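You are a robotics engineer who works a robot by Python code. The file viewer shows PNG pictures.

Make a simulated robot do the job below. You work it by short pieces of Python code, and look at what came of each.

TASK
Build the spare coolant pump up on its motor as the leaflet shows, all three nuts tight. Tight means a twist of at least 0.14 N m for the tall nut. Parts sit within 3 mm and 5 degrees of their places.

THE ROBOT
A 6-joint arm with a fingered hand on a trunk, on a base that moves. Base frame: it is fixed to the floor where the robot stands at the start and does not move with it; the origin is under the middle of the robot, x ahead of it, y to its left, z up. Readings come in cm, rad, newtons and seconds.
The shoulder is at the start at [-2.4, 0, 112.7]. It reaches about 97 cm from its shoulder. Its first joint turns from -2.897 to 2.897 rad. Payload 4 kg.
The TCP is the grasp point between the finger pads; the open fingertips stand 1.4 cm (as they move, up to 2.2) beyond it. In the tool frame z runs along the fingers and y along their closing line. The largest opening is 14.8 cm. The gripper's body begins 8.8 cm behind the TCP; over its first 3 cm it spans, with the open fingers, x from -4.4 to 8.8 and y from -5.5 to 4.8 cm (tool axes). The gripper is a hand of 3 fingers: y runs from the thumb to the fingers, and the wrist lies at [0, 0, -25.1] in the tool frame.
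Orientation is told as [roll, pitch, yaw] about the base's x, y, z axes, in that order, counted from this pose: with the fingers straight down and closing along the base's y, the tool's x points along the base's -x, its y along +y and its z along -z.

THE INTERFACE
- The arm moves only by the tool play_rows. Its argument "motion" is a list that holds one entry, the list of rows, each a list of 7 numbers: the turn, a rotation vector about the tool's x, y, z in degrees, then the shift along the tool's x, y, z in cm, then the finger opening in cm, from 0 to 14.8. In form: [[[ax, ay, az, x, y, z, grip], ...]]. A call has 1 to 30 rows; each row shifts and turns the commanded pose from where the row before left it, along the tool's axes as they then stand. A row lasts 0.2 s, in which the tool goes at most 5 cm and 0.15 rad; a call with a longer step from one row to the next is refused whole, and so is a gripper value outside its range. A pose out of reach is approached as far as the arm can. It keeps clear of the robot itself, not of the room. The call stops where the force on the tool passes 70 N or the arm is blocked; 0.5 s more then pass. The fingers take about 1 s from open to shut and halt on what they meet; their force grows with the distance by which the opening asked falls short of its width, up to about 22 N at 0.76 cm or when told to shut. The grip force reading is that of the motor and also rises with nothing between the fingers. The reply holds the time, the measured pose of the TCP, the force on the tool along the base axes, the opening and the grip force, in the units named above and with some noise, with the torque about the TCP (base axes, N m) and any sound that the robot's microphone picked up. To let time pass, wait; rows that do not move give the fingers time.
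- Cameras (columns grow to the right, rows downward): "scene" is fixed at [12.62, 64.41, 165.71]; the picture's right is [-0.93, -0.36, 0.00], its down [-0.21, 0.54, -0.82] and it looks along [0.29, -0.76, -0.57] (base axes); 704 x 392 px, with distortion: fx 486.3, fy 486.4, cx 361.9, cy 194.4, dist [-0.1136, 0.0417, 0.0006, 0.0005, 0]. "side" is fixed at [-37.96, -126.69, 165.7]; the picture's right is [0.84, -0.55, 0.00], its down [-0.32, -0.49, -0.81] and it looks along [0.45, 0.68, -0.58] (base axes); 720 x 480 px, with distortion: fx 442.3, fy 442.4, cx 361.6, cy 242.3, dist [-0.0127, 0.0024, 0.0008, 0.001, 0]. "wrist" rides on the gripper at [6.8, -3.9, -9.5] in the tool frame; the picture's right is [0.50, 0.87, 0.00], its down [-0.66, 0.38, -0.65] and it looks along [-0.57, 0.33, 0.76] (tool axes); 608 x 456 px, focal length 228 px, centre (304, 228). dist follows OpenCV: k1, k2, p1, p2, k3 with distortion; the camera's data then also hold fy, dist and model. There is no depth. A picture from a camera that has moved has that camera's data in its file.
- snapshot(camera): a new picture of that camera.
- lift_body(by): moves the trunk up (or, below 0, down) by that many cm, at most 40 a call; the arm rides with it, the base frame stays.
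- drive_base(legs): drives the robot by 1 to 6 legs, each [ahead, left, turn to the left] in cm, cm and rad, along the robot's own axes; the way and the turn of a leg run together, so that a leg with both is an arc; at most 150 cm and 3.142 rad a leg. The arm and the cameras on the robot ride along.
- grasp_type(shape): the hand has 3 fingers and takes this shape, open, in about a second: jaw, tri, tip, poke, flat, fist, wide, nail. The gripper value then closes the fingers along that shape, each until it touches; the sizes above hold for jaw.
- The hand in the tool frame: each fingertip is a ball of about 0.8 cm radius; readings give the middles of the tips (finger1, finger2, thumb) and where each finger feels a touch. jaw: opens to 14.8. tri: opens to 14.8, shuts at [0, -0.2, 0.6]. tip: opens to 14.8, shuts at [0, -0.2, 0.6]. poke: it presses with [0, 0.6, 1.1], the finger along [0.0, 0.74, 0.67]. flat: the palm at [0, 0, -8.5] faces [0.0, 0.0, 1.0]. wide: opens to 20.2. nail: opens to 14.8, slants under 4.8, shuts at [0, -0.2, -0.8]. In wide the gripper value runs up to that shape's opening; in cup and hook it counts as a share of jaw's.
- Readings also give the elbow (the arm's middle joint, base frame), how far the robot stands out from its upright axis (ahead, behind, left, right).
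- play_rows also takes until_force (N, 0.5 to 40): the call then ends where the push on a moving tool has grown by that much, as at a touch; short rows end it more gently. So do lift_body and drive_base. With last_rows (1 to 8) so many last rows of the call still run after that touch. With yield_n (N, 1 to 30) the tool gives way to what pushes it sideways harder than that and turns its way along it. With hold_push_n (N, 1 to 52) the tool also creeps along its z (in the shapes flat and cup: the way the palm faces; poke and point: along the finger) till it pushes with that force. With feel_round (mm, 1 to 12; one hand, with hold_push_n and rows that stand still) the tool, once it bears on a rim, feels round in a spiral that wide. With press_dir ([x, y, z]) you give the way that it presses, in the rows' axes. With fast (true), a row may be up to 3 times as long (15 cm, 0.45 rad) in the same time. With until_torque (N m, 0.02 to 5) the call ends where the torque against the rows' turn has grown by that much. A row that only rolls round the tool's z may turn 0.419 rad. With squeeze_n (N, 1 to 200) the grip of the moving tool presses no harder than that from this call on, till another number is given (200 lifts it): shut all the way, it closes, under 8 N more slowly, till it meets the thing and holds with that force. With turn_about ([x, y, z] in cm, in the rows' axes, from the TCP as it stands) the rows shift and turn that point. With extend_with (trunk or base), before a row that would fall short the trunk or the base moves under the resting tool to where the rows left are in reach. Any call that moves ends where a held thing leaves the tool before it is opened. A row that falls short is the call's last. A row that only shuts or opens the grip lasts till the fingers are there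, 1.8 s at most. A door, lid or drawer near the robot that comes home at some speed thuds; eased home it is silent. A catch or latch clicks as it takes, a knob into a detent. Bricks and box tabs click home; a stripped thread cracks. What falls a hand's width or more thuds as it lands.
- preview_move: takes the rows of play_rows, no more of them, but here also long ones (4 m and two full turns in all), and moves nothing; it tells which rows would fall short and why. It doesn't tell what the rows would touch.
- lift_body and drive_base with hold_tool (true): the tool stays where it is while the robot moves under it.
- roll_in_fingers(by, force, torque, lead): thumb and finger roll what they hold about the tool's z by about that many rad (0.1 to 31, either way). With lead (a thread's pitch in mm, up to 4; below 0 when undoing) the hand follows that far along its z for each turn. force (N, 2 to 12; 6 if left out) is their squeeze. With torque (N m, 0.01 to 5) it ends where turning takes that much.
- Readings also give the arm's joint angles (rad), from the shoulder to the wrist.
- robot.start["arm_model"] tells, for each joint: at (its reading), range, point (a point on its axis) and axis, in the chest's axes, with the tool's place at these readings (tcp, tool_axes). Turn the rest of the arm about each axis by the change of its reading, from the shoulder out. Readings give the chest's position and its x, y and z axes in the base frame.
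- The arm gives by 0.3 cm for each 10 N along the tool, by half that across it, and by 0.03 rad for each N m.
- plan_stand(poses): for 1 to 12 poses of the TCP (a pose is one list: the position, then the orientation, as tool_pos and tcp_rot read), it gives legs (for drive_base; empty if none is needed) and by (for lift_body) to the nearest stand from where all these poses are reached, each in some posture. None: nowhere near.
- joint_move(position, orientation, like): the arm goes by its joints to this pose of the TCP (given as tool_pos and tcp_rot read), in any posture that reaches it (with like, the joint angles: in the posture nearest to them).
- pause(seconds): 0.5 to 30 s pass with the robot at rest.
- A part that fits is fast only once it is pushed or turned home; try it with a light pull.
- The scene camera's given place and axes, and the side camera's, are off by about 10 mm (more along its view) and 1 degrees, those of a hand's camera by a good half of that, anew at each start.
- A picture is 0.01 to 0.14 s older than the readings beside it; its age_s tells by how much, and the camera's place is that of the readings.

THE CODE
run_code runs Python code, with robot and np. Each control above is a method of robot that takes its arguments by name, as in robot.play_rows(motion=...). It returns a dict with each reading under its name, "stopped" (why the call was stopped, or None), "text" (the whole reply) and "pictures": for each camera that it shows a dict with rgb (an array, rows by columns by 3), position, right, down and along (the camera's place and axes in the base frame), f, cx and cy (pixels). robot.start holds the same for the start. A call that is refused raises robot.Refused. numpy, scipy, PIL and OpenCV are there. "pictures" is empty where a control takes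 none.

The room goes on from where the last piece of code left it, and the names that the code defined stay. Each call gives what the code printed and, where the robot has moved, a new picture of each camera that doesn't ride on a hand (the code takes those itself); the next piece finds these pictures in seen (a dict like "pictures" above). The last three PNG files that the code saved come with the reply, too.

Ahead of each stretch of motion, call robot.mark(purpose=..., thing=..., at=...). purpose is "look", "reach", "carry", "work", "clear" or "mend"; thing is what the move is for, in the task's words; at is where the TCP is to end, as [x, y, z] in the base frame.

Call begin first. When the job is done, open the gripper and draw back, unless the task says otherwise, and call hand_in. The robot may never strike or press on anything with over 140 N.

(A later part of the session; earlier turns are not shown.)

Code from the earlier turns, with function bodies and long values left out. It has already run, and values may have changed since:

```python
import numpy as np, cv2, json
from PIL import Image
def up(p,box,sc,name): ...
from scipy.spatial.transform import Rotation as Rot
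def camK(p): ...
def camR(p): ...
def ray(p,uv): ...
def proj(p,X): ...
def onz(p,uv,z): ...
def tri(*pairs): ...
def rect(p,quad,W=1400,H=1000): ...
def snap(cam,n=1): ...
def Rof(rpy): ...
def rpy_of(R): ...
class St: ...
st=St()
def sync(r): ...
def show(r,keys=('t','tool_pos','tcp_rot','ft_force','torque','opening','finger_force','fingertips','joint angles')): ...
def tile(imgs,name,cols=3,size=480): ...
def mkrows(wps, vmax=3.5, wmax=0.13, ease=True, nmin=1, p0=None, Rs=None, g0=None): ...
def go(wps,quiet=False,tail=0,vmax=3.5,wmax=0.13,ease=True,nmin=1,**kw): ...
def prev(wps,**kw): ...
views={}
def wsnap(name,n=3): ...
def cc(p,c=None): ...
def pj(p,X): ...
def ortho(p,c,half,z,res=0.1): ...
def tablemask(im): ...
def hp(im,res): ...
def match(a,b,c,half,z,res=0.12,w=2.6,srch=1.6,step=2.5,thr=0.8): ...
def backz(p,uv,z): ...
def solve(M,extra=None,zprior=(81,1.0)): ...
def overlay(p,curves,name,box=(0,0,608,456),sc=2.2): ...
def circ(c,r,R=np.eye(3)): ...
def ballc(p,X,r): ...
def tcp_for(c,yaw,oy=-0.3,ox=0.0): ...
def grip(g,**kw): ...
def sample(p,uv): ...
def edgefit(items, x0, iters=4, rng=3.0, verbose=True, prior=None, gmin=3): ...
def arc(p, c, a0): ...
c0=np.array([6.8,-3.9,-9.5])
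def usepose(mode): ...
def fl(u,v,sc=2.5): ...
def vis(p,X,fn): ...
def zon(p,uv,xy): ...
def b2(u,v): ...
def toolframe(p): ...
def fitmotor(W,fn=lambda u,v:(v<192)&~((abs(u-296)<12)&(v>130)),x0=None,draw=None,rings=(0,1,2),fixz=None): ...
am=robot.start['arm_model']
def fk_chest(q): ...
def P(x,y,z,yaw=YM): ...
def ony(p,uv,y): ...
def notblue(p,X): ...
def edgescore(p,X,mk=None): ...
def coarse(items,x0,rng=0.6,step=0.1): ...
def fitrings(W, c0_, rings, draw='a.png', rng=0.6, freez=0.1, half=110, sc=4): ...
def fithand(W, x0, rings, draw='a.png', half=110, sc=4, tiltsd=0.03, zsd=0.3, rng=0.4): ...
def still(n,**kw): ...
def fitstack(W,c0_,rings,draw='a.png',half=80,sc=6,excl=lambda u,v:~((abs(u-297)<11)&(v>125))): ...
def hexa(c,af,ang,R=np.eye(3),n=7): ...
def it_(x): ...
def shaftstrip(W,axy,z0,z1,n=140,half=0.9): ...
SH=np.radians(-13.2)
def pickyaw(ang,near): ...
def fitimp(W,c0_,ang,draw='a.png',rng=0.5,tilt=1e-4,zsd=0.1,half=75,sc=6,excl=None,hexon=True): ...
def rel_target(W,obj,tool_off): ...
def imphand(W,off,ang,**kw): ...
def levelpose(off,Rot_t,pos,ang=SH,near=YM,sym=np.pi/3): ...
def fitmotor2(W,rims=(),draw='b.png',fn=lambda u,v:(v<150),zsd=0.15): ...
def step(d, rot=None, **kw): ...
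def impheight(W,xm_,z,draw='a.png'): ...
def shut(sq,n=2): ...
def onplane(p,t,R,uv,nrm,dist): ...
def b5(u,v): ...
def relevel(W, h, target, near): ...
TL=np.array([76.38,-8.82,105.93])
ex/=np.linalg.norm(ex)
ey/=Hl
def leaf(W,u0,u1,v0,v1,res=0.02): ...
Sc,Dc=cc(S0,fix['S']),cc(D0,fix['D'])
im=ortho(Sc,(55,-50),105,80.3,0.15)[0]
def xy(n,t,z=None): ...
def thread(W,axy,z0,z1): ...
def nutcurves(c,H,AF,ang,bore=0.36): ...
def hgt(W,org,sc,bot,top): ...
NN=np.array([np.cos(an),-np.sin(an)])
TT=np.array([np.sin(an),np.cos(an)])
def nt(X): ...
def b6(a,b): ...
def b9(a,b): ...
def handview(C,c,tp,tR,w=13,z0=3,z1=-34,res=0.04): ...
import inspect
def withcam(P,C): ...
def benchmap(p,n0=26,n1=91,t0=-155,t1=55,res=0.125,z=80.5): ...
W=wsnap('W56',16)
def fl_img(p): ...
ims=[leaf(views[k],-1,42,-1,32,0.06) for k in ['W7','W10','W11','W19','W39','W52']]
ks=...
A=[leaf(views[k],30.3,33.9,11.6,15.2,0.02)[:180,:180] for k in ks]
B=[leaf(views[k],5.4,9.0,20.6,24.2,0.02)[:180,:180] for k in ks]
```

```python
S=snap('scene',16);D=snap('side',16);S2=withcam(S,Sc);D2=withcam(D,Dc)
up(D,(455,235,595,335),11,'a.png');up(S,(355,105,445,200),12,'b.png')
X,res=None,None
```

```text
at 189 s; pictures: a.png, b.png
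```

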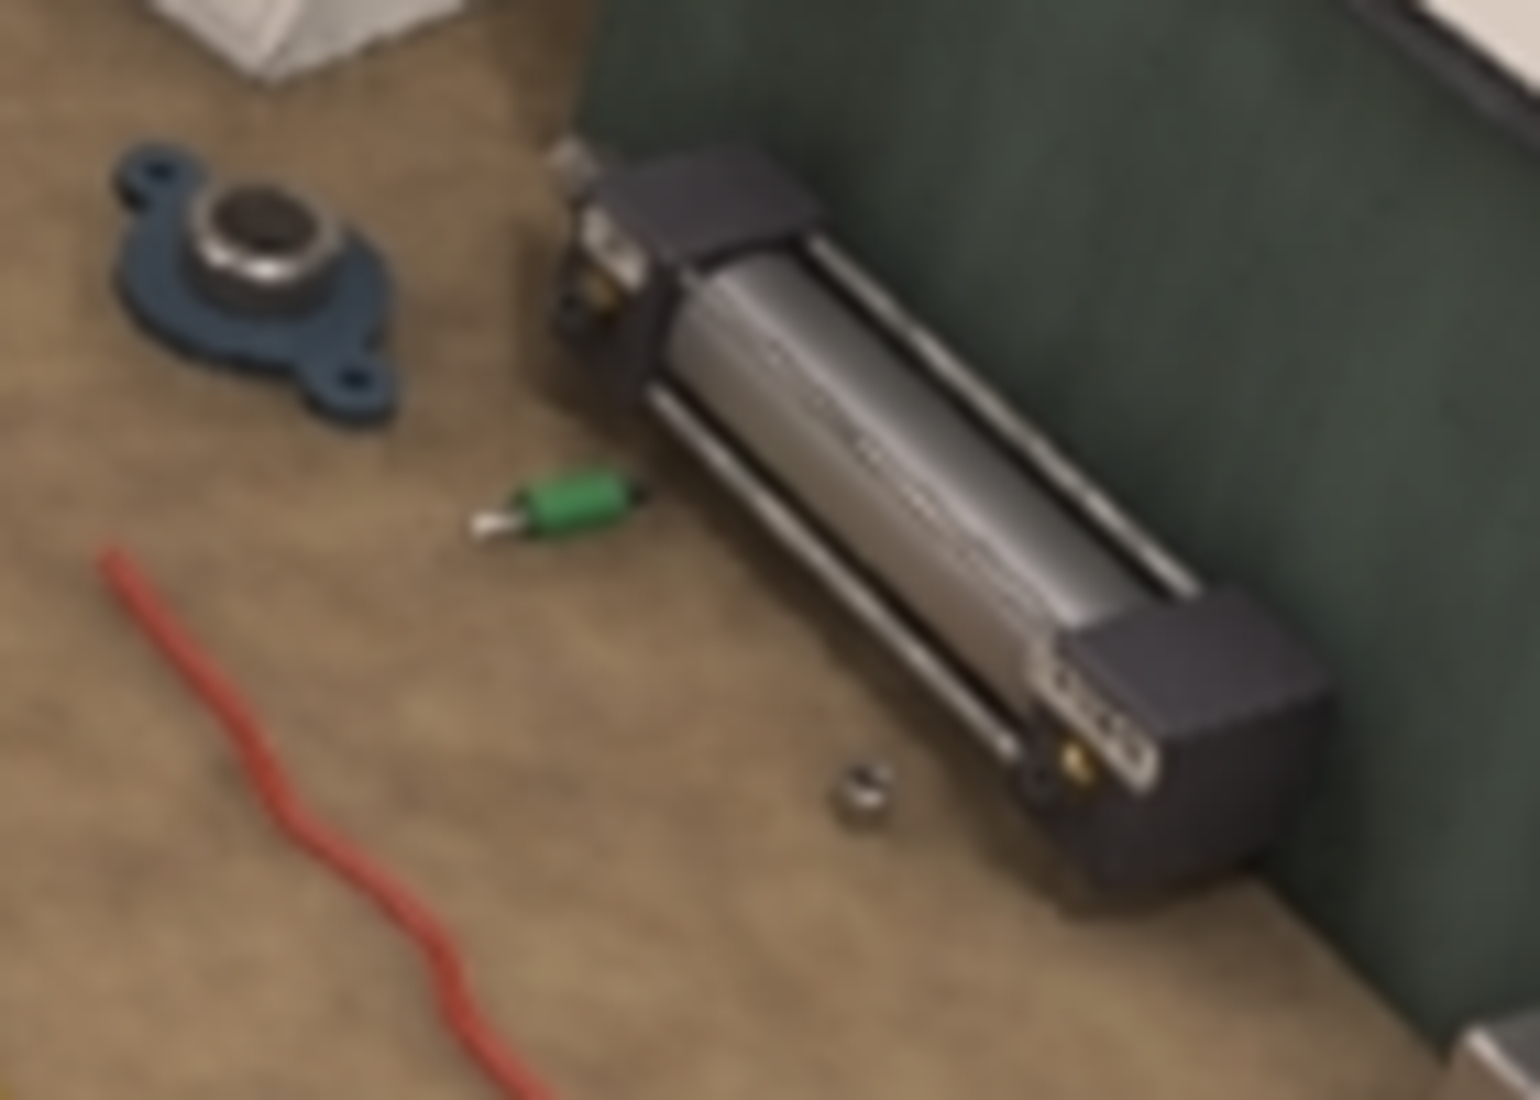

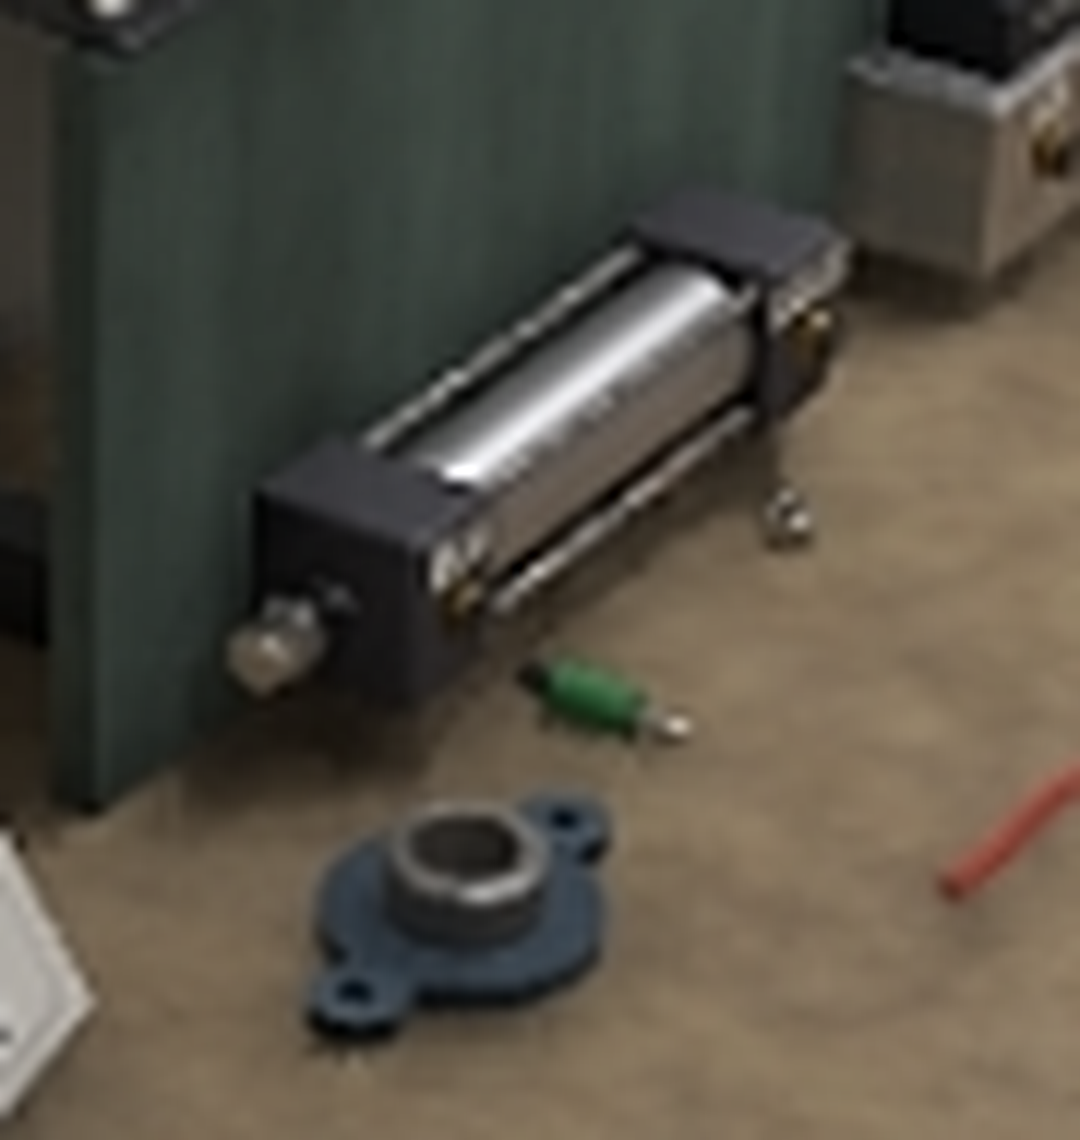

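```python
da=lambda u,v:(455+(u+.5)/11-.5,235+(v+.5)/11-.5)
sb=lambda u,v:(355+(u+.5)/12-.5,105+(v+.5)/12-.5)
pts={'Lfl':((585,190),(420,545)),'Lbl':((740,140),(255,490)),'Lbr':((825,215),(345,440)),'Lfr':((665,265),(505,490)),
'Rfl':((1065,632),(770,275)),'Rbl':((1240,585),(625,230)),'Rbr':((1335,685),(705,190)),'Rfr':((1165,740),(845,232)),
'nut':((865,795),(788,520)),'portR':((1075,762),(812,328)),'portL':((603,290),(460,597)),'h1':((158,172),(355,992)),'h2':((355,380),(565,818)),'collar':((262,222),(467,848)),'rod':((570,165),(272,655)),'plugtip':((480,525),(682,728)),'plugend':((645,492),(525,675))}
PP={}
for k,(a,b) in pts.items():
    X,res=tri((D2,da(*a)),(S2,sb(*b)));PP[k]=X;print(k,np.round(X,2),nt(X),res)
```

```text
Lfl [ 53.67 -63.89  87.06] [ 67.02 -49.71  87.06] [0.23, 0.23]
Lbl [ 58.7  -64.79  87.17] [ 72.12 -49.42  87.17] [0.21, 0.21]
Lbr [ 57.53 -68.4   87.26] [ 71.82 -53.2   87.26] [0.03, 0.03]
Lfr [ 52.55 -67.43  87.22] [ 66.75 -53.42  87.22] [0.12, 0.12]
Rfl [ 49.45 -82.25  87.19] [ 67.16 -68.55  87.19] [0.12, 0.12]
Rbl [ 54.26 -83.51  87.14] [ 72.14 -68.66  87.14] [0.05, 0.05]
Rbr [ 52.92 -86.97  87.18] [ 71.64 -72.34  87.18] [0.05, 0.05]
Rfr [ 48.26 -85.88  87.14] [ 66.85 -72.36  87.14] [0.07, 0.07]
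nut [ 47.63 -79.68  80.79] [ 64.8  -66.48  80.79] [0.18, 0.18]
portR [ 48.49 -83.96  84.82] [ 66.63 -70.44  84.82] [0.12, 0.12]
portL [ 53.06 -65.46  84.85] [ 66.79 -51.39  84.85] [0.1, 0.1]
h1 [ 50.98 -51.77  81.15] [ 61.59 -38.55  81.15] [0.19, 0.19]
h2 [ 48.62 -61.61  81.16] [ 61.57 -48.66  81.16] [0.12, 0.12]
collar [ 49.76 -56.65  82.93] [ 61.54 -43.57  82.93] [0.13, 0.13]
rod [ 56.81 -61.02  84.66] [ 69.41 -46.19  84.66] [0.1, 0.1]
plugtip [ 47.16 -67.49  80.92] [ 61.51 -54.73  80.92] [0.12, 0.12]
plugend [ 52.09 -68.83  80.67] [ 66.62 -54.89  80.67] [0.14, 0.14]
at 189 s; pictures: none, as the robot has not moved
```

```python
for k,p in views.items():
    if 'tips' in p: 
        t=p['tips'];print(k,np.round([np.hypot(t[:,0],t[:,1]).mean(),t[:,2].mean()],2).tolist(),end=' ')
uv=proj(D2,st.p+[0,0,12])[0];up(D,(int(uv[0])-60,int(uv[1])-75,int(uv[0])+60,int(uv[1])+60),8,'a.png')
uv=proj(S2,st.p+[0,0,12])[0];print(uv);up(S,(int(uv[0])-55,0,int(uv[0])+55,115),9,'b.png')
```

```text
W0 [8.24, 0.62] W1 [8.24, 0.62] W2 [2.35, -0.89] W2b [2.35, -0.89] W3 [2.45, -0.79] W4 [2.45, -0.79] W5 [1.84, -0.9] W6 [1.67, -0.9] W7 [1.66, -0.84] W8 [1.66, -0.84] W9 [1.65, -0.89] W10 [1.69, -0.86] W11 [2.27, -0.79] W12 [2.27, -0.79] W13 [5.54, 0.57] W14 [5.54, 0.57] W15 [4.28, 0.55] W16 [4.27, 0.51] W17 [4.27, 0.52] W18 [4.25, 0.55] W19 [4.26, 0.49] W20 [4.3, 0.45] W21 [5.26, 0.58] W22 [2.37, 0.49] W23 [1.6, 0.56] W24 [1.6, 0.55] W25 [1.6, 0.58] W26 [1.58, 0.57] W27 [1.58, 0.56] W28 [2.19, 0.6] W29 [5.59, 0.57] W30 [4.25, 0.64] W31 [4.29, 0.61] W32 [4.28, 0.64] W33 [4.28, 0.6] W34 [5.2, 0.65] W35 [2.57, 0.57] W36 [1.6, 0.48] W37 [1.53, 0.55] W38 [1.53, 0.55] W39 [1.52, 0.54] W40 [2.21, 0.58] W41 [5.59, 0.58] W42 [4.31, 0.6] W43 [4.27, 0.59] W44 [4.27, 0.59] W45 [4.25, 0.61] W46 [5.24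, 0.6] W47 [2.48, 0.54] W48 [1.56, 0.53] W49 [1.56, 0.53] W50 [1.53, 0.58] W51 [1.49, 0.49] W52 [1.49, 0.49] W53 [2.23, 0.65] W54 [2.23, 0.65] W55 [2.23, 0.65] W56 [2.23, 0.65] [330.3   50.94]
at 189 s; pictures: a.png, b.png
```

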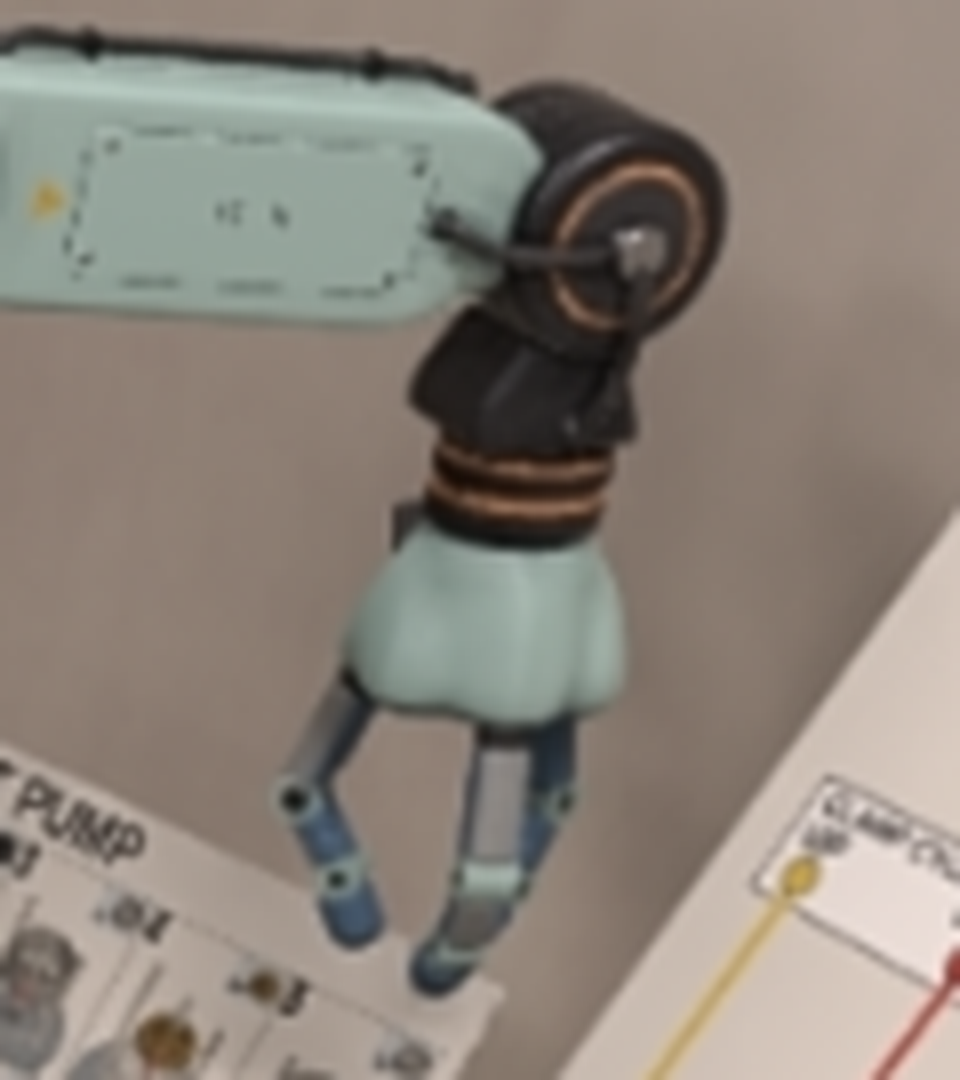

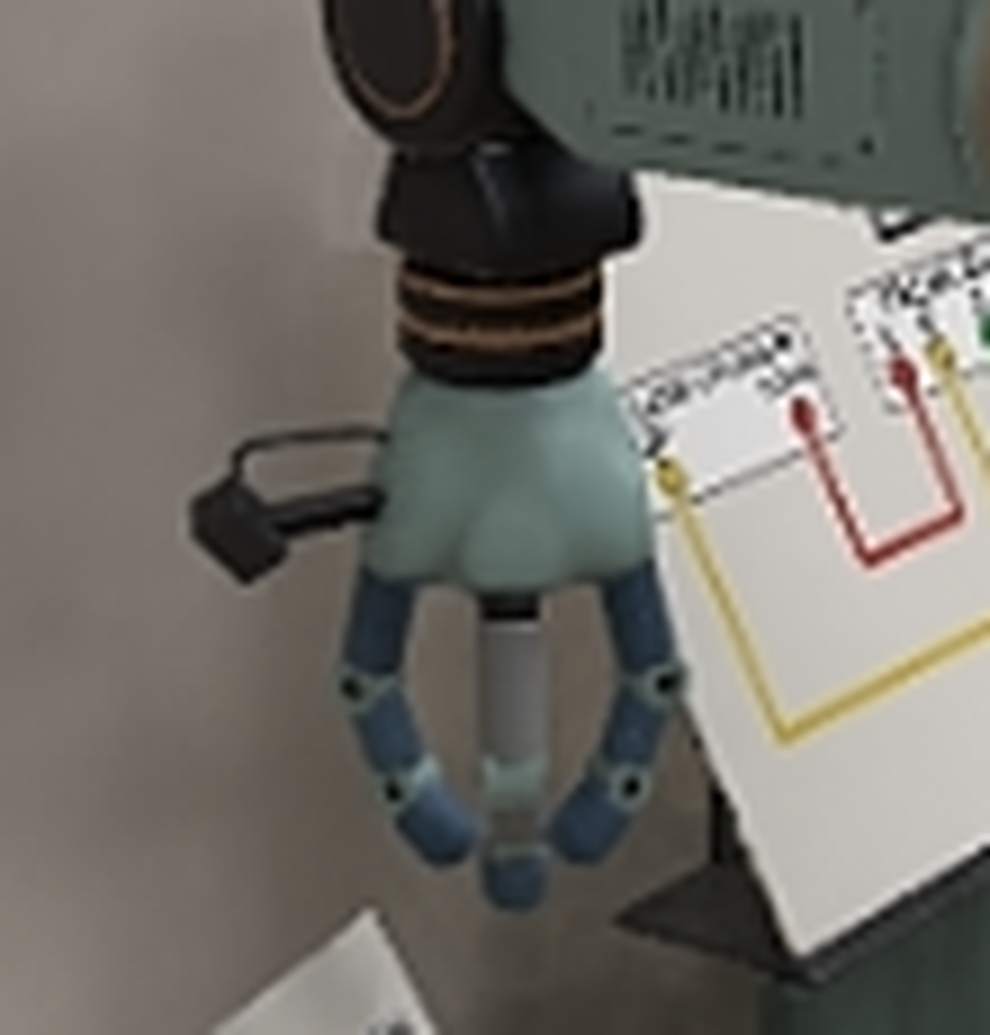

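```python
def caps(k,guess):
    p=views[k];g=cv2.cvtColor(p['rgb'],cv2.COLOR_RGB2GRAY).astype(float);out=[]
    for (u,v,h) in guess:
        u,v=607-u,455-v
        for it in range(4):
            ys,xs=np.mgrid[int(v)-h:int(v)+h+1,int(u)-h:int(u)+h+1]
            sub=p['rgb'][ys,xs].astype(float)
            m=(sub.max(2)<60)&(sub[...,2]<sub[...,0]+3)
            u,v=xs[m].mean(),ys[m].mean()
        out.append((u,v))
    return out
def joints(k,guess,w=(1.0,0.85)):
    p=views[k];C=cc(p);t,R=toolframe(p);res=[]
    uv=caps(k,guess)
    for (u,v),az,ww in zip(uv,(30,30,-90,-90),w+w):
        e=np.array([np.cos(np.radians(az)),np.sin(np.radians(az)),0]);nrm=np.cross([0,0,1],e)
        if nrm@c0<0:nrm=-nrm
        X=onplane(C,t,R,(u,v),nrm,ww);res.append((round(X@e,2),round(X[2],2)))
    print(k,res,np.round(p['tips'],2).tolist())
joints('W56',[(173,220,20),(243,262,10),(482,222,28),(380,248,12)])
joints('W51',[(190,218,20),(257,257,10),(466,218,26),(363,240,12)])
up(np.ascontiguousarray(views['W44']['rgb'][::-1,::-1]),(0,0,608,456),1.5,'a.png')
```

```text
W56 [(np.float64(5.08), np.float64(-4.04)), (np.float64(3.8), np.float64(-0.82)), (np.float64(5.3), np.float64(-4.08)), (np.float64(3.28), np.float64(-1.33))] [[1.95, 1.11, 0.62], [-1.94, 1.23, 0.67], [-0.01, -2.15, 0.66]]
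W51 [(np.float64(4.72), np.float64(-3.95)), (np.float64(3.26), np.float64(-0.79)), (np.float64(4.82), np.float64(-3.94)), (np.float64(2.64), np.float64(-1.3))] [[1.33, 0.81, 0.48], [-1.25, 0.81, 0.52], [0.05, -1.42, 0.47]]
at 189 s; pictures: a.png
```

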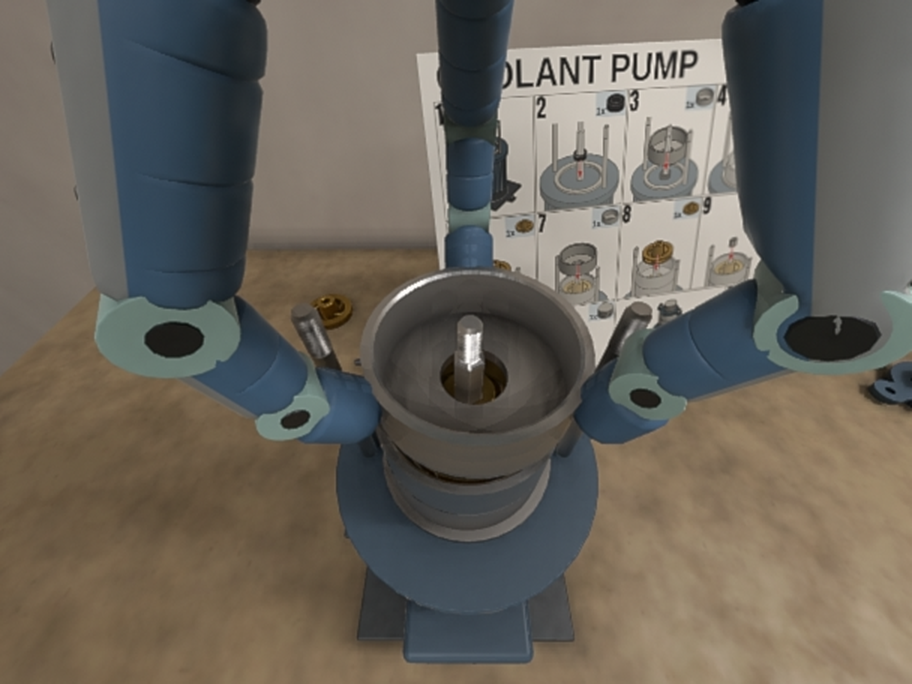

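```python
print({k:(np.round(v,2).tolist() if k!='range' else v) for k,v in am.items()})
print(TL,ex,ey,nt(TL),nt(TL+ex*41.7))
B3=np.array([[NN[0],NN[1],0],[TT[0],TT[1],0],[0,0,1.]]);print(B3,np.linalg.norm(NN))
W=views['W56'];C=cc(W)
def drawl(im,P,segs,sc,flip,col=(255,255,0)):
    for a,b in segs:
        X=np.linspace(np.array(a,float),np.array(b,float),60)@B3
        if 'dist' in P: uv=proj(P,X);ok=np.ones(len(X),bool)
        else: uv,d=pj(P,X);ok=d>1
        if flip: uv=np.array([607,455])-uv
        uv=(uv+.5)*sc-.5
        for i in range(0,59,2):
            if ok[i] and ok[i+1] and np.abs(uv[i]).max()<5000: cv2.line(im,tuple(np.round(uv[i]*8).astype(int)),tuple(np.round(uv[i+1]*8).astype(int)),col,1,cv2.LINE_AA,3)
segs=[((66.9,-34.7,80.4),(81.9,-32.24,106.5)),((72.3,-42.5,80),(72.3,-42.5,102.25)),((73.5,-42.5,80),(73.5,-42.5,102.25)),((72.3,-42.7,102.8),(80.3,-42.7,102.8)),((80.3,-42.7,102.8),(80.3,-84.8,102.8)),((72.7,-42.9,103.3),(87.6,-42.9,129.4)),((89,-10,80),(89,-100,80)),((73.5,-49.2,80),(85.5,-49.2,80))]
ims=[]
for k in ['W54','W56']:
    im=np.array(Image.fromarray(views[k]['rgb'][::-1,::-1]).resize((608*3,456*3),Image.LANCZOS));drawl(im,cc(views[k]),segs,3,True);ims.append(im[:1200,450:1250])
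Image.fromarray(np.hstack(ims)).save('a.png')
im=np.array(Image.fromarray(S['rgb']).resize((704*6,392*6),Image.LANCZOS));drawl(im,S2,segs,6,False);a=im[100:1200,1750:2450]
im=np.array(Image.fromarray(D['rgb']).resize((720*6,480*6),Image.LANCZOS));drawl(im,D2,segs,6,False);b=im[500:1600,2750:3650]
Image.fromarray(np.hstack([a,b])).save('b.png')
```

```text
Traceback (most recent call last):
  File "code101", line 1, in <module>
    print({k:(np.round(v,2).tolist() if k!='range' else v) for k,v in am.items()})
              ~~~~~~~~^^^^^
numpy._core._exceptions._UFuncOutputCastingError: Cannot cast ufunc 'multiply' output from dtype('float64') to dtype('bool') with casting rule 'same_kind'
at 189 s; pictures: none, as the robot has not moved
```

```python
print(am)
print(TL,ex,ey,nt(TL),nt(TL+ex*41.7))
B3=np.array([[NN[0],NN[1],0],[TT[0],TT[1],0],[0,0,1.]]);print(B3,np.linalg.norm(NN))
def drawl(im,P,segs,sc,flip,col=(255,255,0)):
    for a,b in segs:
        X=np.linspace(np.array(a,float),np.array(b,float),60)@B3
        if 'dist' in P: uv=proj(P,X);ok=np.ones(len(X),bool)
        else: uv,d=pj(P,X);ok=d>1
        if flip: uv=np.array([607,455])-uv
        uv=(uv+.5)*sc-.5
        for i in range(0,59,2):
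            if ok[i] and ok[i+1] and np.abs(uv[i]).max()<5000: cv2.line(im,tuple(int(x) for x in np.round(uv[i]*8)),tuple(int(x) for x in np.round(uv[i+1]*8)),col,1,cv2.LINE_AA,3)
segs=[((66.9,-34.7,80.4),(81.9,-32.24,106.5)),((72.3,-42.5,80),(72.3,-42.5,102.25)),((73.5,-42.5,80),(73.5,-42.5,102.25)),((72.3,-42.7,102.8),(80.3,-42.7,102.8)),((80.3,-42.7,102.8),(80.3,-84.8,102.8)),((72.7,-42.9,103.3),(87.6,-42.9,129.4)),((89,-10,80),(89,-100,80)),((73.5,-49.2,80),(85.5,-49.2,80))]
ims=[]
for k in ['W54','W56']:
    im=np.array(Image.fromarray(views[k]['rgb'][::-1,::-1]).resize((608*3,456*3),Image.LANCZOS));drawl(im,cc(views[k]),segs,3,True);ims.append(im[:1200,450:1250])
Image.fromarray(np.hstack(ims)).save('a.png')
im=np.array(Image.fromarray(S['rgb']).resize((704*6,392*6),Image.LANCZOS));drawl(im,S2,segs,6,False);a=im[100:1200,1750:2450]
im=np.array(Image.fromarray(D['rgb']).resize((720*6,480*6),Image.LANCZOS));drawl(im,D2,segs,6,False);b=im[500:1600,2750:3650]
Image.fromarray(np.hstack([a,b])).save('b.png')
```

```text
{'at': [2.26107, -0.09285, 0.0, 1.93487, 0.10577, 1.38352, 2.42723], 'range': [[-2.86234, 2.86234], [-1.46608, 2.05949], [0.0, 0.0], [0.03491, 2.56563], [-2.86234, 2.86234], [-2.00713, 2.00713], [-3.00197, 3.00197]], 'point': [[3.0, 0.0, -16.75], [3.0, 0.0, 0.0], [3.66, 0.8, 11.18], [2.8, -0.24, 37.63], [-4.63, -9.24, 38.33], [-19.05, -26.7, 32.04], [-18.12, -26.72, 25.1]], 'axis': [[0.0, 0.0, -1.0], [0.7711, -0.6367, 0.0], [0.0, 0.0, 0.0], [0.7711, -0.6367, 0.0], [-0.6134, -0.7429, -0.2678], [0.7488, -0.655, 0.1018], [0.1325, -0.0026, -0.9912]], 'slides': [False, False, False, False, False, False, False], 'tcp': [-15.73, -26.77, 7.19], 'tool_axes': [[-0.9912, -0.0002, -0.1325], [0.0002, 1.0, -0.0026], [0.1325, -0.0026, -0.9912]]}
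[ 76.38  -8.82 105.93] [-0.05 -1.    0.  ] [-0.55  0.03 -0.84] [ 76.34   9.12 105.93] [ 83.79 -31.91 105.93]
[[ 0.97 -0.23  0.  ]
 [ 0.23  0.97  0.  ]
 [ 0.    0.    1.  ]] 1.0
at 189 s; pictures: a.png, b.png
```

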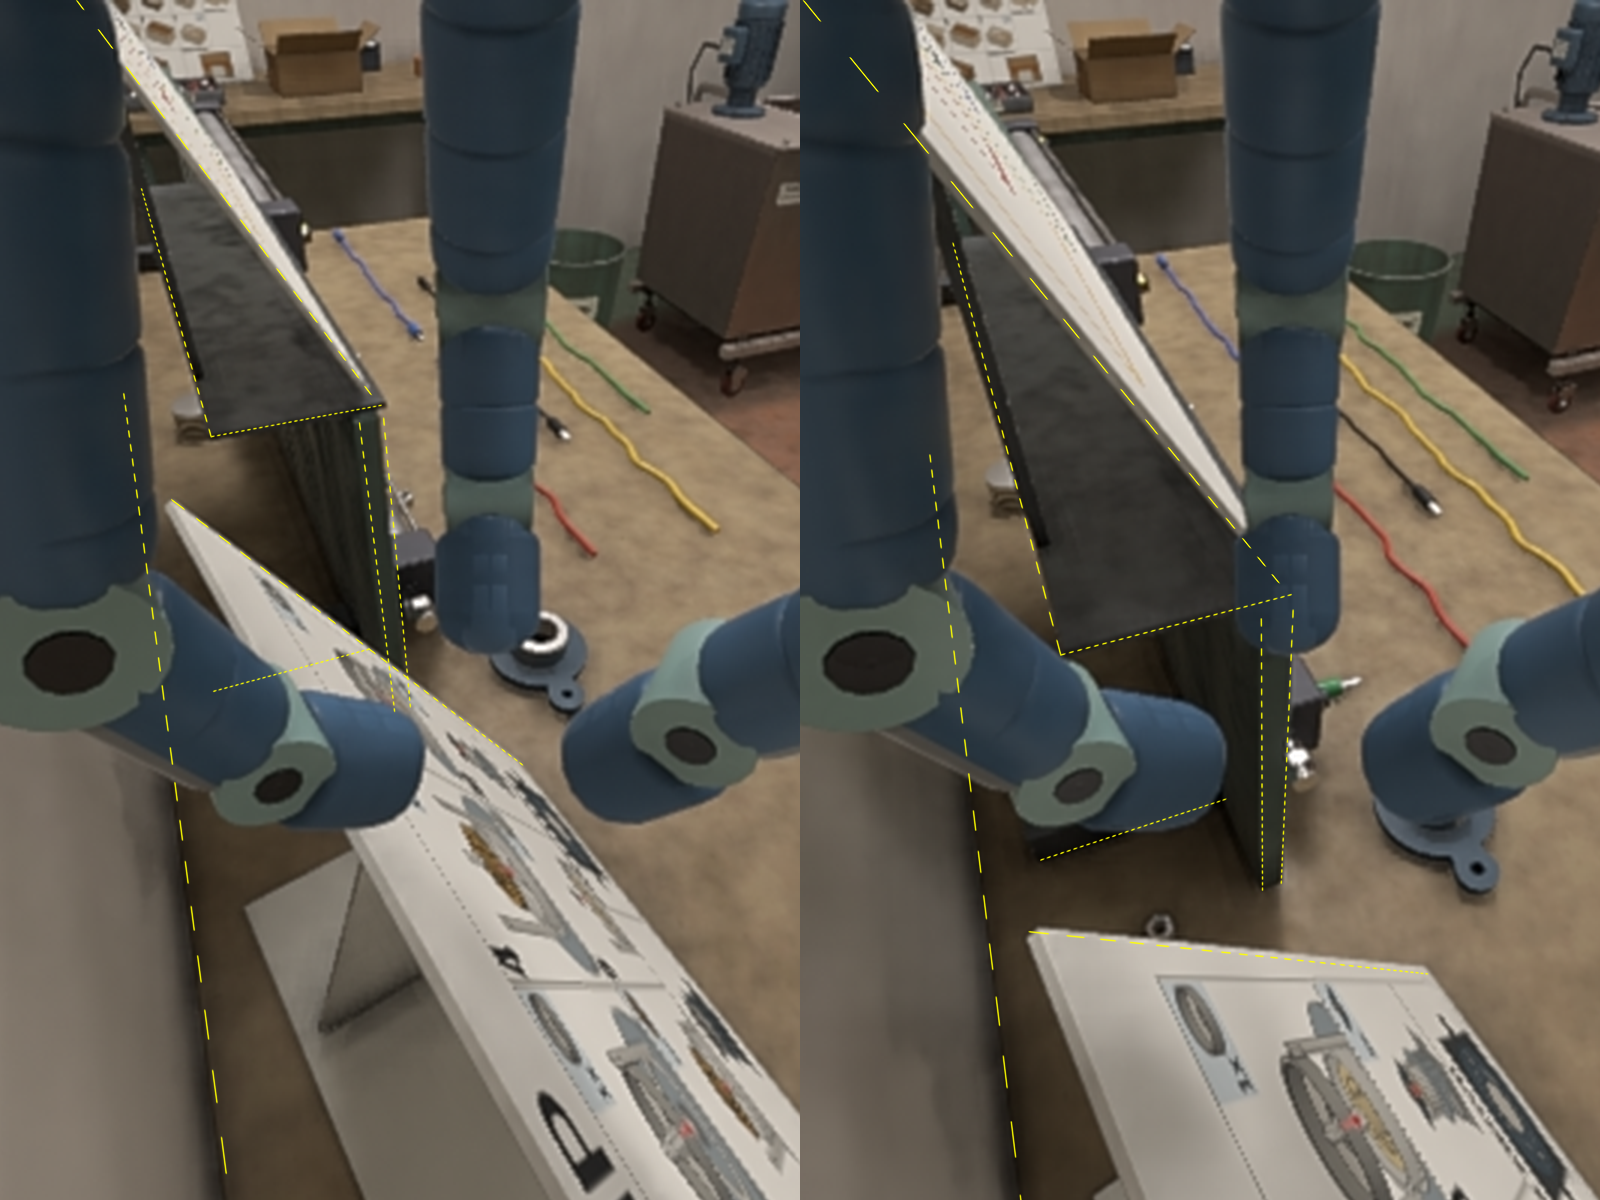

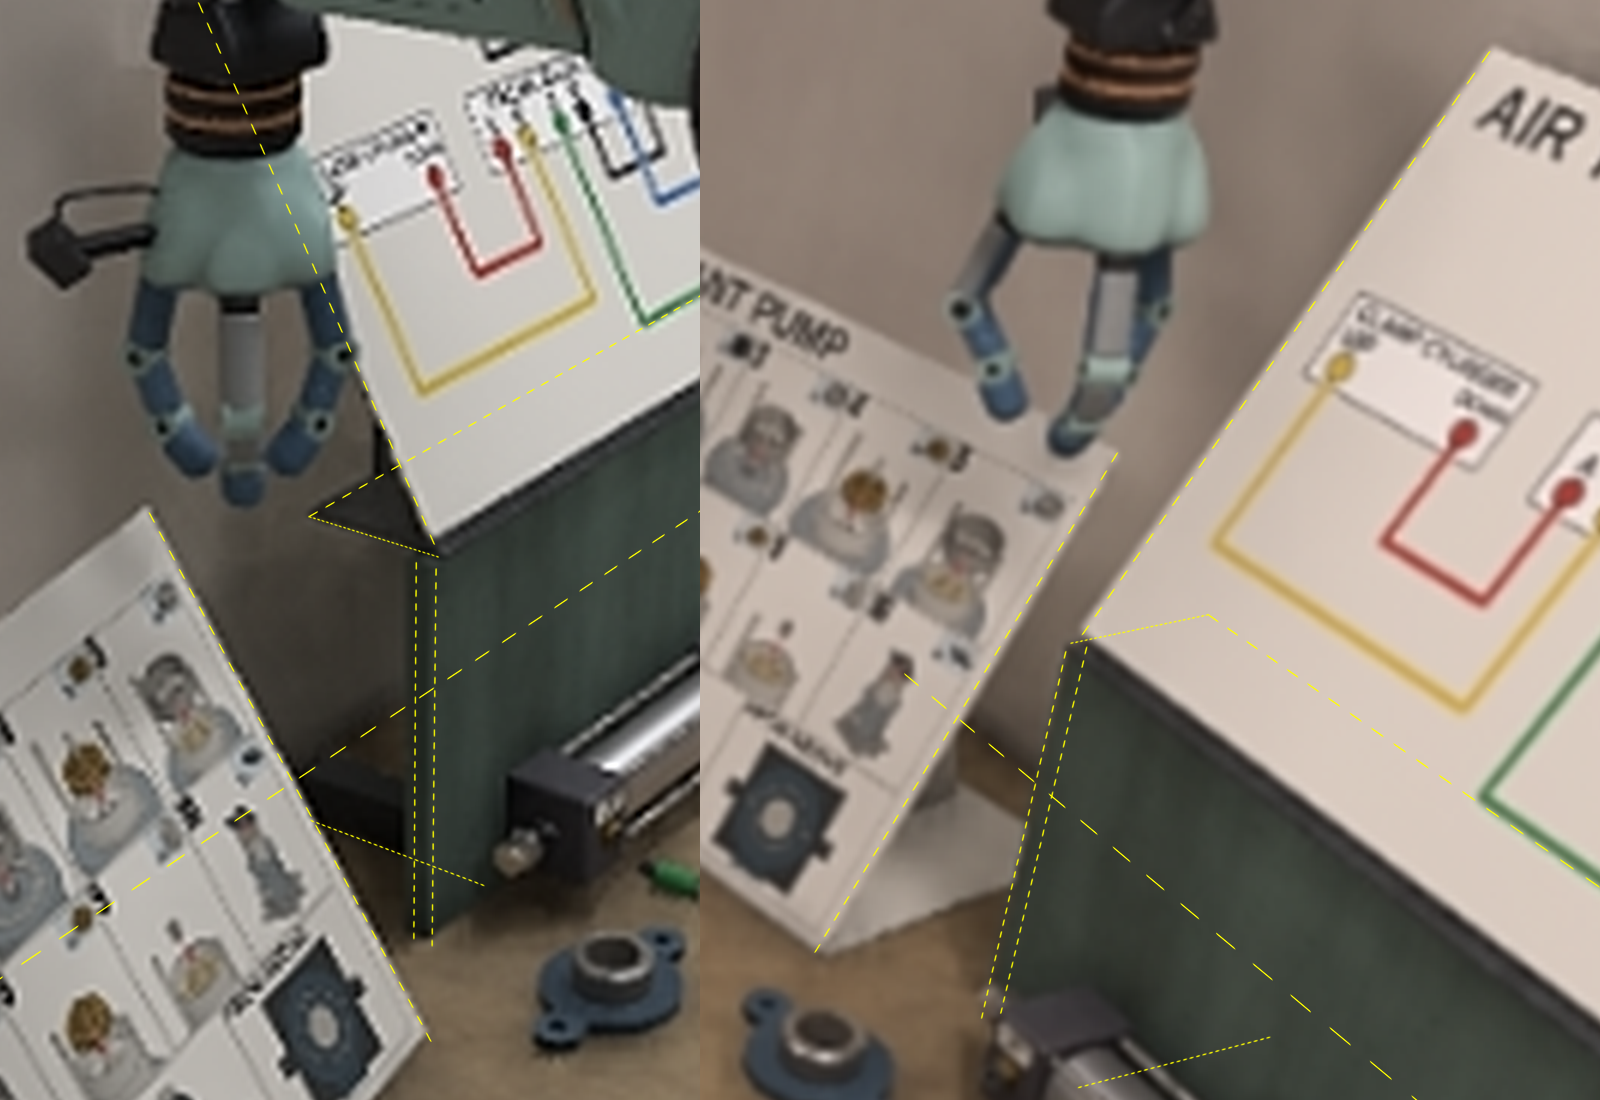

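```python
from scipy.optimize import minimize, differential_evolution
def mkbox(lo,hi): lo=np.array(lo,float);hi=np.array(hi,float);return ((lo+hi)/2,np.eye(3),(hi-lo)/2)
def slab(a,b,dirv,L,th,side):
    a=np.array(a,float);b=np.array(b,float);u=(b-a)/np.linalg.norm(b-a);v=np.array(dirv,float);v-=u*(u@v);v/=np.linalg.norm(v);w=np.cross(u,v)
    if w[0]<0:w=-w
    return ((a+b)/2+v*L/2+w*th/2*side,np.c_[u,v,w],np.array([np.linalg.norm(b-a)/2,L/2,th/2]))
OB={'wall':mkbox((88.9,-200,0),(100,100,250)),'board':mkbox((72.3,-150,80),(73.6,-42.5,102.3)),'foot':mkbox((73.5,-52,80),(85.7,-49.1,82.6)),
 'plate':mkbox((72.2,-84.9,102.2),(80.3,-42.7,102.8)),'sign':slab((72.5,-42.85,103.2),(87.5,-42.85,129.5),(0,-1,0),42.1,0.7,1),'supp':mkbox((79.3,-79.6,102.8),(80.3,-48.2,116)),
 'leaf':slab((66.9,-34.75,80.4),(81.9,-32.3,106.5),(-0.165,0.986,0),42,0.6,1),'lbase':slab((67.2,-34.6,80.15),(85.9,-31.45,80.15),(-0.165,0.986,0),42,0.4,0),'wedge':mkbox((72,-23,80),(86,-3,100)),
 'capL':mkbox((66.9,-53.4,82),(72.3,-49.5,87.2)),'capR':mkbox((66.9,-72.4,82),(72.3,-68.6,87.2)),'barrel':mkbox((67.15,-68.6,82.25),(72.3,-53.4,86.95)),'portR':mkbox((65.2,-71.1,84.1),(67,-69.8,85.4)),'portL':mkbox((65.2,-52.1,84.1),(67,-50.8,85.4)),'rod':mkbox((68.6,-49.5,83.7),(70.5,-45,85.6)),
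 'door':mkbox((66.5,-140,94.5),(72.3,-86,100.8)),'valve':mkbox((66,-125,80),(72.3,-79,90))}
def sdf(P,names=None):
    out=[]
    for k in (names or OB):
        c,A,h=OB[k];q=np.abs((P-c)@A)-h
        out.append(np.linalg.norm(np.maximum(q,0),axis=1)+np.minimum(q.max(1),0))
    return np.array(out)
def seg(a,b,r0,r1,n): return [(*(np.array(a)*(1-s)+np.array(b)*s),r0*(1-s)+r1*s) for s in np.linspace(0,1,n)]
_hs={}
def handsph(o):
    o=round(o,2)
    if o in _hs: return _hs[o]
    rho=0.8+o/2;L=[];lab=[]
    for az in (30,150,270):
        e=np.array([np.cos(np.radians(az)),np.sin(np.radians(az)),0]);z=np.array([0,0,1.]);th=az==270
        M=3.4*e-9.3*z;P=((4.82 if th else 4.72)+0.58*(rho-1.49))*e-4.0*z
        Dp=((2.7+0.86*(rho-1.49))*e-1.3*z) if th else ((3.2+0.75*(rho-1.49))*e-0.85*z);T=rho*e+0.55*z
        s=seg(M,P,1.15 if th else 1.0,1.05 if th else .95,7)+seg(P,Dp,.95,.85,6)+seg(Dp,T,.85,.8,4);L+=s;lab+=['f%d'%az]*len(s)
    for z_,a,b in ((-9.3,4.4,4.8),(-10.5,4.4,4.8),(-11.7,4.3,4.6),(-12.9,3.9,4.1)):
        for ph in np.arange(0,360,15): L.append(((a-.9)*np.cos(np.radians(ph)),(b-.9)*np.sin(np.radians(ph)),z_,.9));lab.append('palm')
        L.append((0,0,min(z_,-11.5),3));lab.append('palm')
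    for z_,r in ((-14,3.2),(-15.5,3.1),(-17,3.2),(-18.5,3.8),(-20,3.8),(-21.5,3.7)): L.append((0,0,z_,r));lab.append('neck')
    al=np.array([-0.57,0.33,0.76]);s=seg(np.array([6.8,-3.9,-9.5])-0.6*al,np.array([6.8,-3.9,-9.5])-1.7*al,1.55,1.55,2)+seg((3.3,-1.9,-11.5),(7.4,-4.25,-10.8),.7,.7,5);L+=s;lab+=['cam']*len(s)
    _hs[o]=(np.array(L),lab);return _hs[o]
def setchest(r=None):
    global SH,CZ
    r=r or st.last;A=np.array(r['chest axes']);SH=B3@(np.array(r['chest position'])+A.T@[3,0,0]);CZ=B3@A[2]
print([k for k in st.last.keys()])
```

```text
['stopped', 'text', 't', 'tool_pos', 'tcp_rot', 'ft_force', 'torque', 'opening', 'finger_force', 'shape', 'fingertips', 'joint angles', 'elbow', "joints allow a turn about the tool's z of", 'trunk travel left (down, up)', 'robot x, y, heading', 'stands out', 'chest position', 'chest axes', 'stops so far', 'pictures']
at 189 s; pictures: none, as the robot has not moved
```

```python
setchest();print(SH,CZ)
R0m=np.diag([-1.,1,-1])
def Rb(psi,ln,lt):
    # camera azimuth psi (deg from +n to +t); wrist leans ln deg toward +n and lt deg toward +t
    return Rot.from_rotvec(np.radians([-lt,ln,0])).as_matrix()@Rot.from_euler('z',psi-209.8,degrees=True).as_matrix()@R0m
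def tobase(p,R): return np.array(p)@B3,B3.T@R
def tobench(p,R): return B3@np.array(p),B3@R
def armsph(p,R):
    Wp=p-25.1*R[:,2];d=Wp-SH;dist=np.linalg.norm(d);u=d/dist;v=CZ-u*(u@CZ);v/=np.linalg.norm(v)
    dd=min(dist,72.39);x=(dd*dd+37.63**2-34.77**2)/(2*dd);E=SH+u*x+v*np.sqrt(max(37.63**2-x*x,0))
    f=(Wp-E)/np.linalg.norm(Wp-E);a6=np.cross(f,R[:,2]);a6/=np.linalg.norm(a6);b=np.cross(a6,f)
    ph=np.radians(np.arange(0,360,20));ring=np.outer(np.cos(ph),f)+np.outer(np.sin(ph),b)
    H=np.vstack([np.c_[Wp+ring*2.8+a6*s,np.full(len(ph),1.)] for s in (-3.2,-1.6,1.6,3.2)]+[np.array([[*(Wp+a6*s),3.7] for s in (-.5,.5)]),np.array([[*(Wp+a6*s),1.4] for s in (-3.2,3.2)])])
    F=np.array([[*(Wp-f*s+a6*i*1.0+b*j*1.5),2.55] for s in np.arange(6.5,34,1.5) for i in (-1,1) for j in (-1,1)])
    return np.vstack([H,F]),['hous']*len(H)+['fore']*len(F),dist,E
def clear(p,R,o,names=None,detail=False,allv=False):
    p=np.array(p,float);Hs,lab=handsph(o);A,lab2,dist,E=armsph(p,R)
    P=np.vstack([p+Hs[:,:3]@R.T,A[:,:3]]);r=np.r_[Hs[:,3],A[:,3]]
    d=sdf(P,names)-r
    if detail:
        lab=np.array(lab+lab2);out=[]
        for i,k in enumerate(names or OB):
            for l in np.unique(lab):
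                m=d[i][lab==l].min()
                if m<detail: out.append((round(float(m),2),k,str(l)))
        return sorted(out),round(dist,1)
    if allv: return d.min(0),dist
    return d.min(),dist
print(tobench(st.p,st.R)[1].round(2),Rb(68.5,0,0).round(2),armsph(*tobench(st.p,st.R))[3]@B3)
N2=np.array([79.75,-41.9,80.75]);SL=['wall','board','foot','plate','sign','supp','leaf','lbase','wedge','rod','capL']
def tcp_for(c,R): return np.array(c)-0.55*R[:,2]
for psi in range(120,250,15):
    best=max(((clear(tcp_for(N2+[0,0,.3],Rb(psi,ln,lt)),Rb(psi,ln,lt),2.2,SL)[0],ln,lt) for ln in range(-12,9,2) for lt in range(4,18,1)))
    R=Rb(psi,*best[1:]);print(psi,np.round(best,2),clear(tcp_for(N2+[0,0,.3],R),R,2.2,SL,detail=1.5))
for lt in (7,8,9,10,11,12):
  for ln in (-4,0,4):
    R=Rb(180,ln,lt);print(ln,lt,clear(tcp_for(N2+[0,0,.3],R),R,2.2,SL,detail=1.0))
```

```text
[ 12.93 -20.88 112.79] [ 0.13 -0.    0.99]
[[ 0.78  0.63  0.  ]
 [ 0.63 -0.78  0.  ]
 [ 0.    0.   -1.  ]] [[ 0.78  0.63  0.  ]
 [ 0.63 -0.78  0.  ]
 [ 0.    0.   -1.  ]] [ 35.37 -35.36 135.3 ]
120 [0.81 8.   9.  ] ([(0.81, 'leaf', 'hous'), (0.94, 'plate', 'neck'), (1.0, 'leaf', 'cam'), (1.18, 'board', 'f270'), (1.21, 'wall', 'hous'), (1.4, 'plate', 'hous')], np.float64(72.7))
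135 [-0.4  8.   5. ] ([(-0.4, 'leaf', 'cam'), (-0.23, 'plate', 'neck'), (0.78, 'plate', 'hous'), (0.91, 'board', 'f270'), (1.11, 'wall', 'hous')], np.float64(73.1))
150 [0.63 8.   8.  ] ([(0.63, 'plate', 'neck'), (0.67, 'leaf', 'cam'), (1.18, 'plate', 'hous'), (1.19, 'wall', 'hous'), (1.24, 'leaf', 'hous'), (1.43, 'board', 'f270')], np.float64(72.8))
165 [ 0.93 -6.   11.  ] ([(0.93, 'board', 'palm'), (1.04, 'leaf', 'hous'), (1.04, 'plate', 'neck'), (1.05, 'board', 'f270'), (1.33, 'plate', 'hous'), (1.42, 'leaf', 'neck')], np.float64(66.5))
180 [ 1.02 -6.   11.  ] ([(1.02, 'board', 'palm'), (1.04, 'leaf', 'hous'), (1.04, 'plate', 'neck'), (1.33, 'plate', 'hous'), (1.42, 'leaf', 'neck')], np.float64(66.5))
195 [  0.65 -10.    13.  ] ([(0.65, 'board', 'palm'), (0.79, 'board', 'cam'), (0.93, 'leaf', 'neck'), (1.14, 'leaf', 'hous')], np.float64(64.6))
210 [  0.02 -12.    16.  ] ([(0.02, 'board', 'cam'), (0.09, 'leaf', 'neck'), (0.75, 'board', 'palm'), (1.41, 'leaf', 'palm'), (1.42, 'leaf', 'hous')], np.float64(63.6))
225 [-0.02  8.   10.  ] ([(-0.02, 'board', 'cam'), (0.37, 'leaf', 'hous'), (1.24, 'wall', 'hous'), (1.25, 'plate', 'neck')], np.float64(72.6))
240 [0.81 8.   9.  ] ([(0.81, 'leaf', 'hous'), (0.94, 'plate', 'neck'), (1.21, 'wall', 'hous'), (1.36, 'board', 'f30'), (1.4, 'plate', 'hous')], np.float64(72.7))
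-4 7 ([(-0.4, 'plate', 'neck'), (0.3, 'plate', 'hous'), (0.3, 'sign', 'hous'), (0.82, 'board', 'cam')], np.float64(67.8))
0 7 ([(-0.41, 'plate', 'neck'), (0.4, 'plate', 'hous'), (0.48, 'board', 'cam'), (0.73, 'sign', 'hous')], np.float64(69.5))
4 7 ([(-0.29, 'plate', 'neck'), (0.36, 'board', 'cam'), (0.43, 'plate', 'hous')], np.float64(71.2))
-4 8 ([(-0.04, 'plate', 'neck'), (0.5, 'plate', 'hous'), (0.78, 'sign', 'hous'), (0.96, 'board', 'cam')], np.float64(67.6))
0 8 ([(-0.05, 'plate', 'neck'), (0.57, 'plate', 'hous'), (0.65, 'board', 'cam')], np.float64(69.4))
4 8 ([(0.06, 'plate', 'neck'), (0.54, 'board', 'cam'), (0.63, 'plate', 'hous')], np.float64(71.1))
-4 9 ([(0.31, 'plate', 'neck'), (0.77, 'plate', 'hous')], np.float64(67.5))
0 9 ([(0.3, 'plate', 'neck'), (0.81, 'plate', 'hous'), (0.82, 'board', 'cam')], np.float64(69.3))
4 9 ([(0.41, 'plate', 'neck'), (0.73, 'board', 'cam'), (0.88, 'plate', 'hous')], np.float64(71.0))
-4 10 ([(0.67, 'plate', 'neck')], np.float64(67.4))
0 10 ([(0.66, 'plate', 'neck'), (0.77, 'leaf', 'hous'), (0.99, 'board', 'cam')], np.float64(69.2))
4 10 ([(0.66, 'leaf', 'hous'), (0.76, 'plate', 'neck'), (0.92, 'board', 'cam')], np.float64(70.9))
-4 11 ([(0.92, 'leaf', 'hous')], np.float64(67.3))
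0 11 ([(0.37, 'leaf', 'hous')], np.float64(69.1))
4 11 ([(0.23, 'leaf', 'hous')], np.float64(70.8))
-4 12 ([(0.43, 'leaf', 'hous')], np.float64(67.2))
0 12 ([(0.0, 'leaf', 'hous'), (0.94, 'leaf', 'neck')], np.float64(69.0))
4 12 ([(-0.21, 'leaf', 'hous')], np.float64(70.7))
at 189 s; pictures: none, as the robot has not moved
```

```python
import time
def lev(x,z,o,names=SL): 
    R=Rb(*x[2:]);return clear([x[0],x[1],z],R,o,names,allv=True)
def cost1(x,z,o):
    d,dist=lev(x,z,o);return np.log(np.exp(-d*8).sum())/8+max(0,dist-71.0)**2*2+0.0002*(x[3]**2+x[4]**2)
t0=time.time()
for z in range(84,106,2):
    o=1.5
    r=differential_evolution(cost1,[(77,85),(-46,-33),(140,220),(-28,8),(-15,25)],args=(z,o),popsize=6,maxiter=25,seed=1,polish=True)
    print(z,r.x.round(1),clear([r.x[0],r.x[1],z],Rb(*r.x[2:]),o,SL,detail=lev(r.x,z,o)[0].min()+.15))
print(time.time()-t0)
```

```text
84 [ 81.2 -36.6 179.3   1.2  -3.4] ([(1.27, 'leaf', 'hous'), (1.39, 'sign', 'hous'), (1.4, 'plate', 'neck')], np.float64(71.0))
86 [ 82.3 -41.3 167.5 -16.7  12.3] ([(1.55, 'leaf', 'neck'), (1.55, 'plate', 'neck')], np.float64(64.1))
88 [ 81.7 -38.3 161.2   0.7   2.3] ([(1.44, 'plate', 'palm'), (1.45, 'leaf', 'neck')], np.float64(71.0))
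90 [ 82.4 -38.2 153.9  -0.6   3.3] ([(1.14, 'plate', 'palm'), (1.21, 'leaf', 'palm'), (1.28, 'leaf', 'cam')], np.float64(71.0))
92 [ 77.  -37.6 210.6 -13.7   5.1] ([(0.99, 'leaf', 'palm'), (1.04, 'board', 'palm'), (1.09, 'leaf', 'f150')], np.float64(60.0))
94 [ 77.3 -37.6 205.3 -12.4   7.3] ([(1.14, 'plate', 'f270'), (1.23, 'leaf', 'f150'), (1.26, 'leaf', 'palm'), (1.28, 'leaf', 'f30')], np.float64(60.8))
96 [ 77.  -37.  198.3  -7.2   7.8] ([(1.0, 'plate', 'f270'), (1.11, 'leaf', 'f30')], np.float64(62.8))
98 [ 77.  -37.7 184.4  -8.   21. ] ([(1.28, 'board', 'f270'), (1.28, 'plate', 'f270'), (1.37, 'leaf', 'f30')], np.float64(61.7))
100 [ 77.  -37.  181.   -3.   15.8] ([(1.77, 'sign', 'f270'), (1.81, 'leaf', 'f30')], np.float64(64.5))
102 [ 81.7 -37.6 214.5  -1.   12.8] ([(2.38, 'leaf', 'f150'), (2.42, 'wall', 'f150'), (2.43, 'sign', 'cam'), (2.46, 'plate', 'f270'), (2.5, 'leaf', 'f30')], np.float64(70.6))
104 [ 81.9 -38.1 215.9  -7.7  17.1] ([(2.7, 'wall', 'f150'), (2.71, 'leaf', 'f150'), (2.83, 'plate', 'f270')], np.float64(68.1))
18.901144981384277
at 189 s; pictures: none, as the robot has not moved
```

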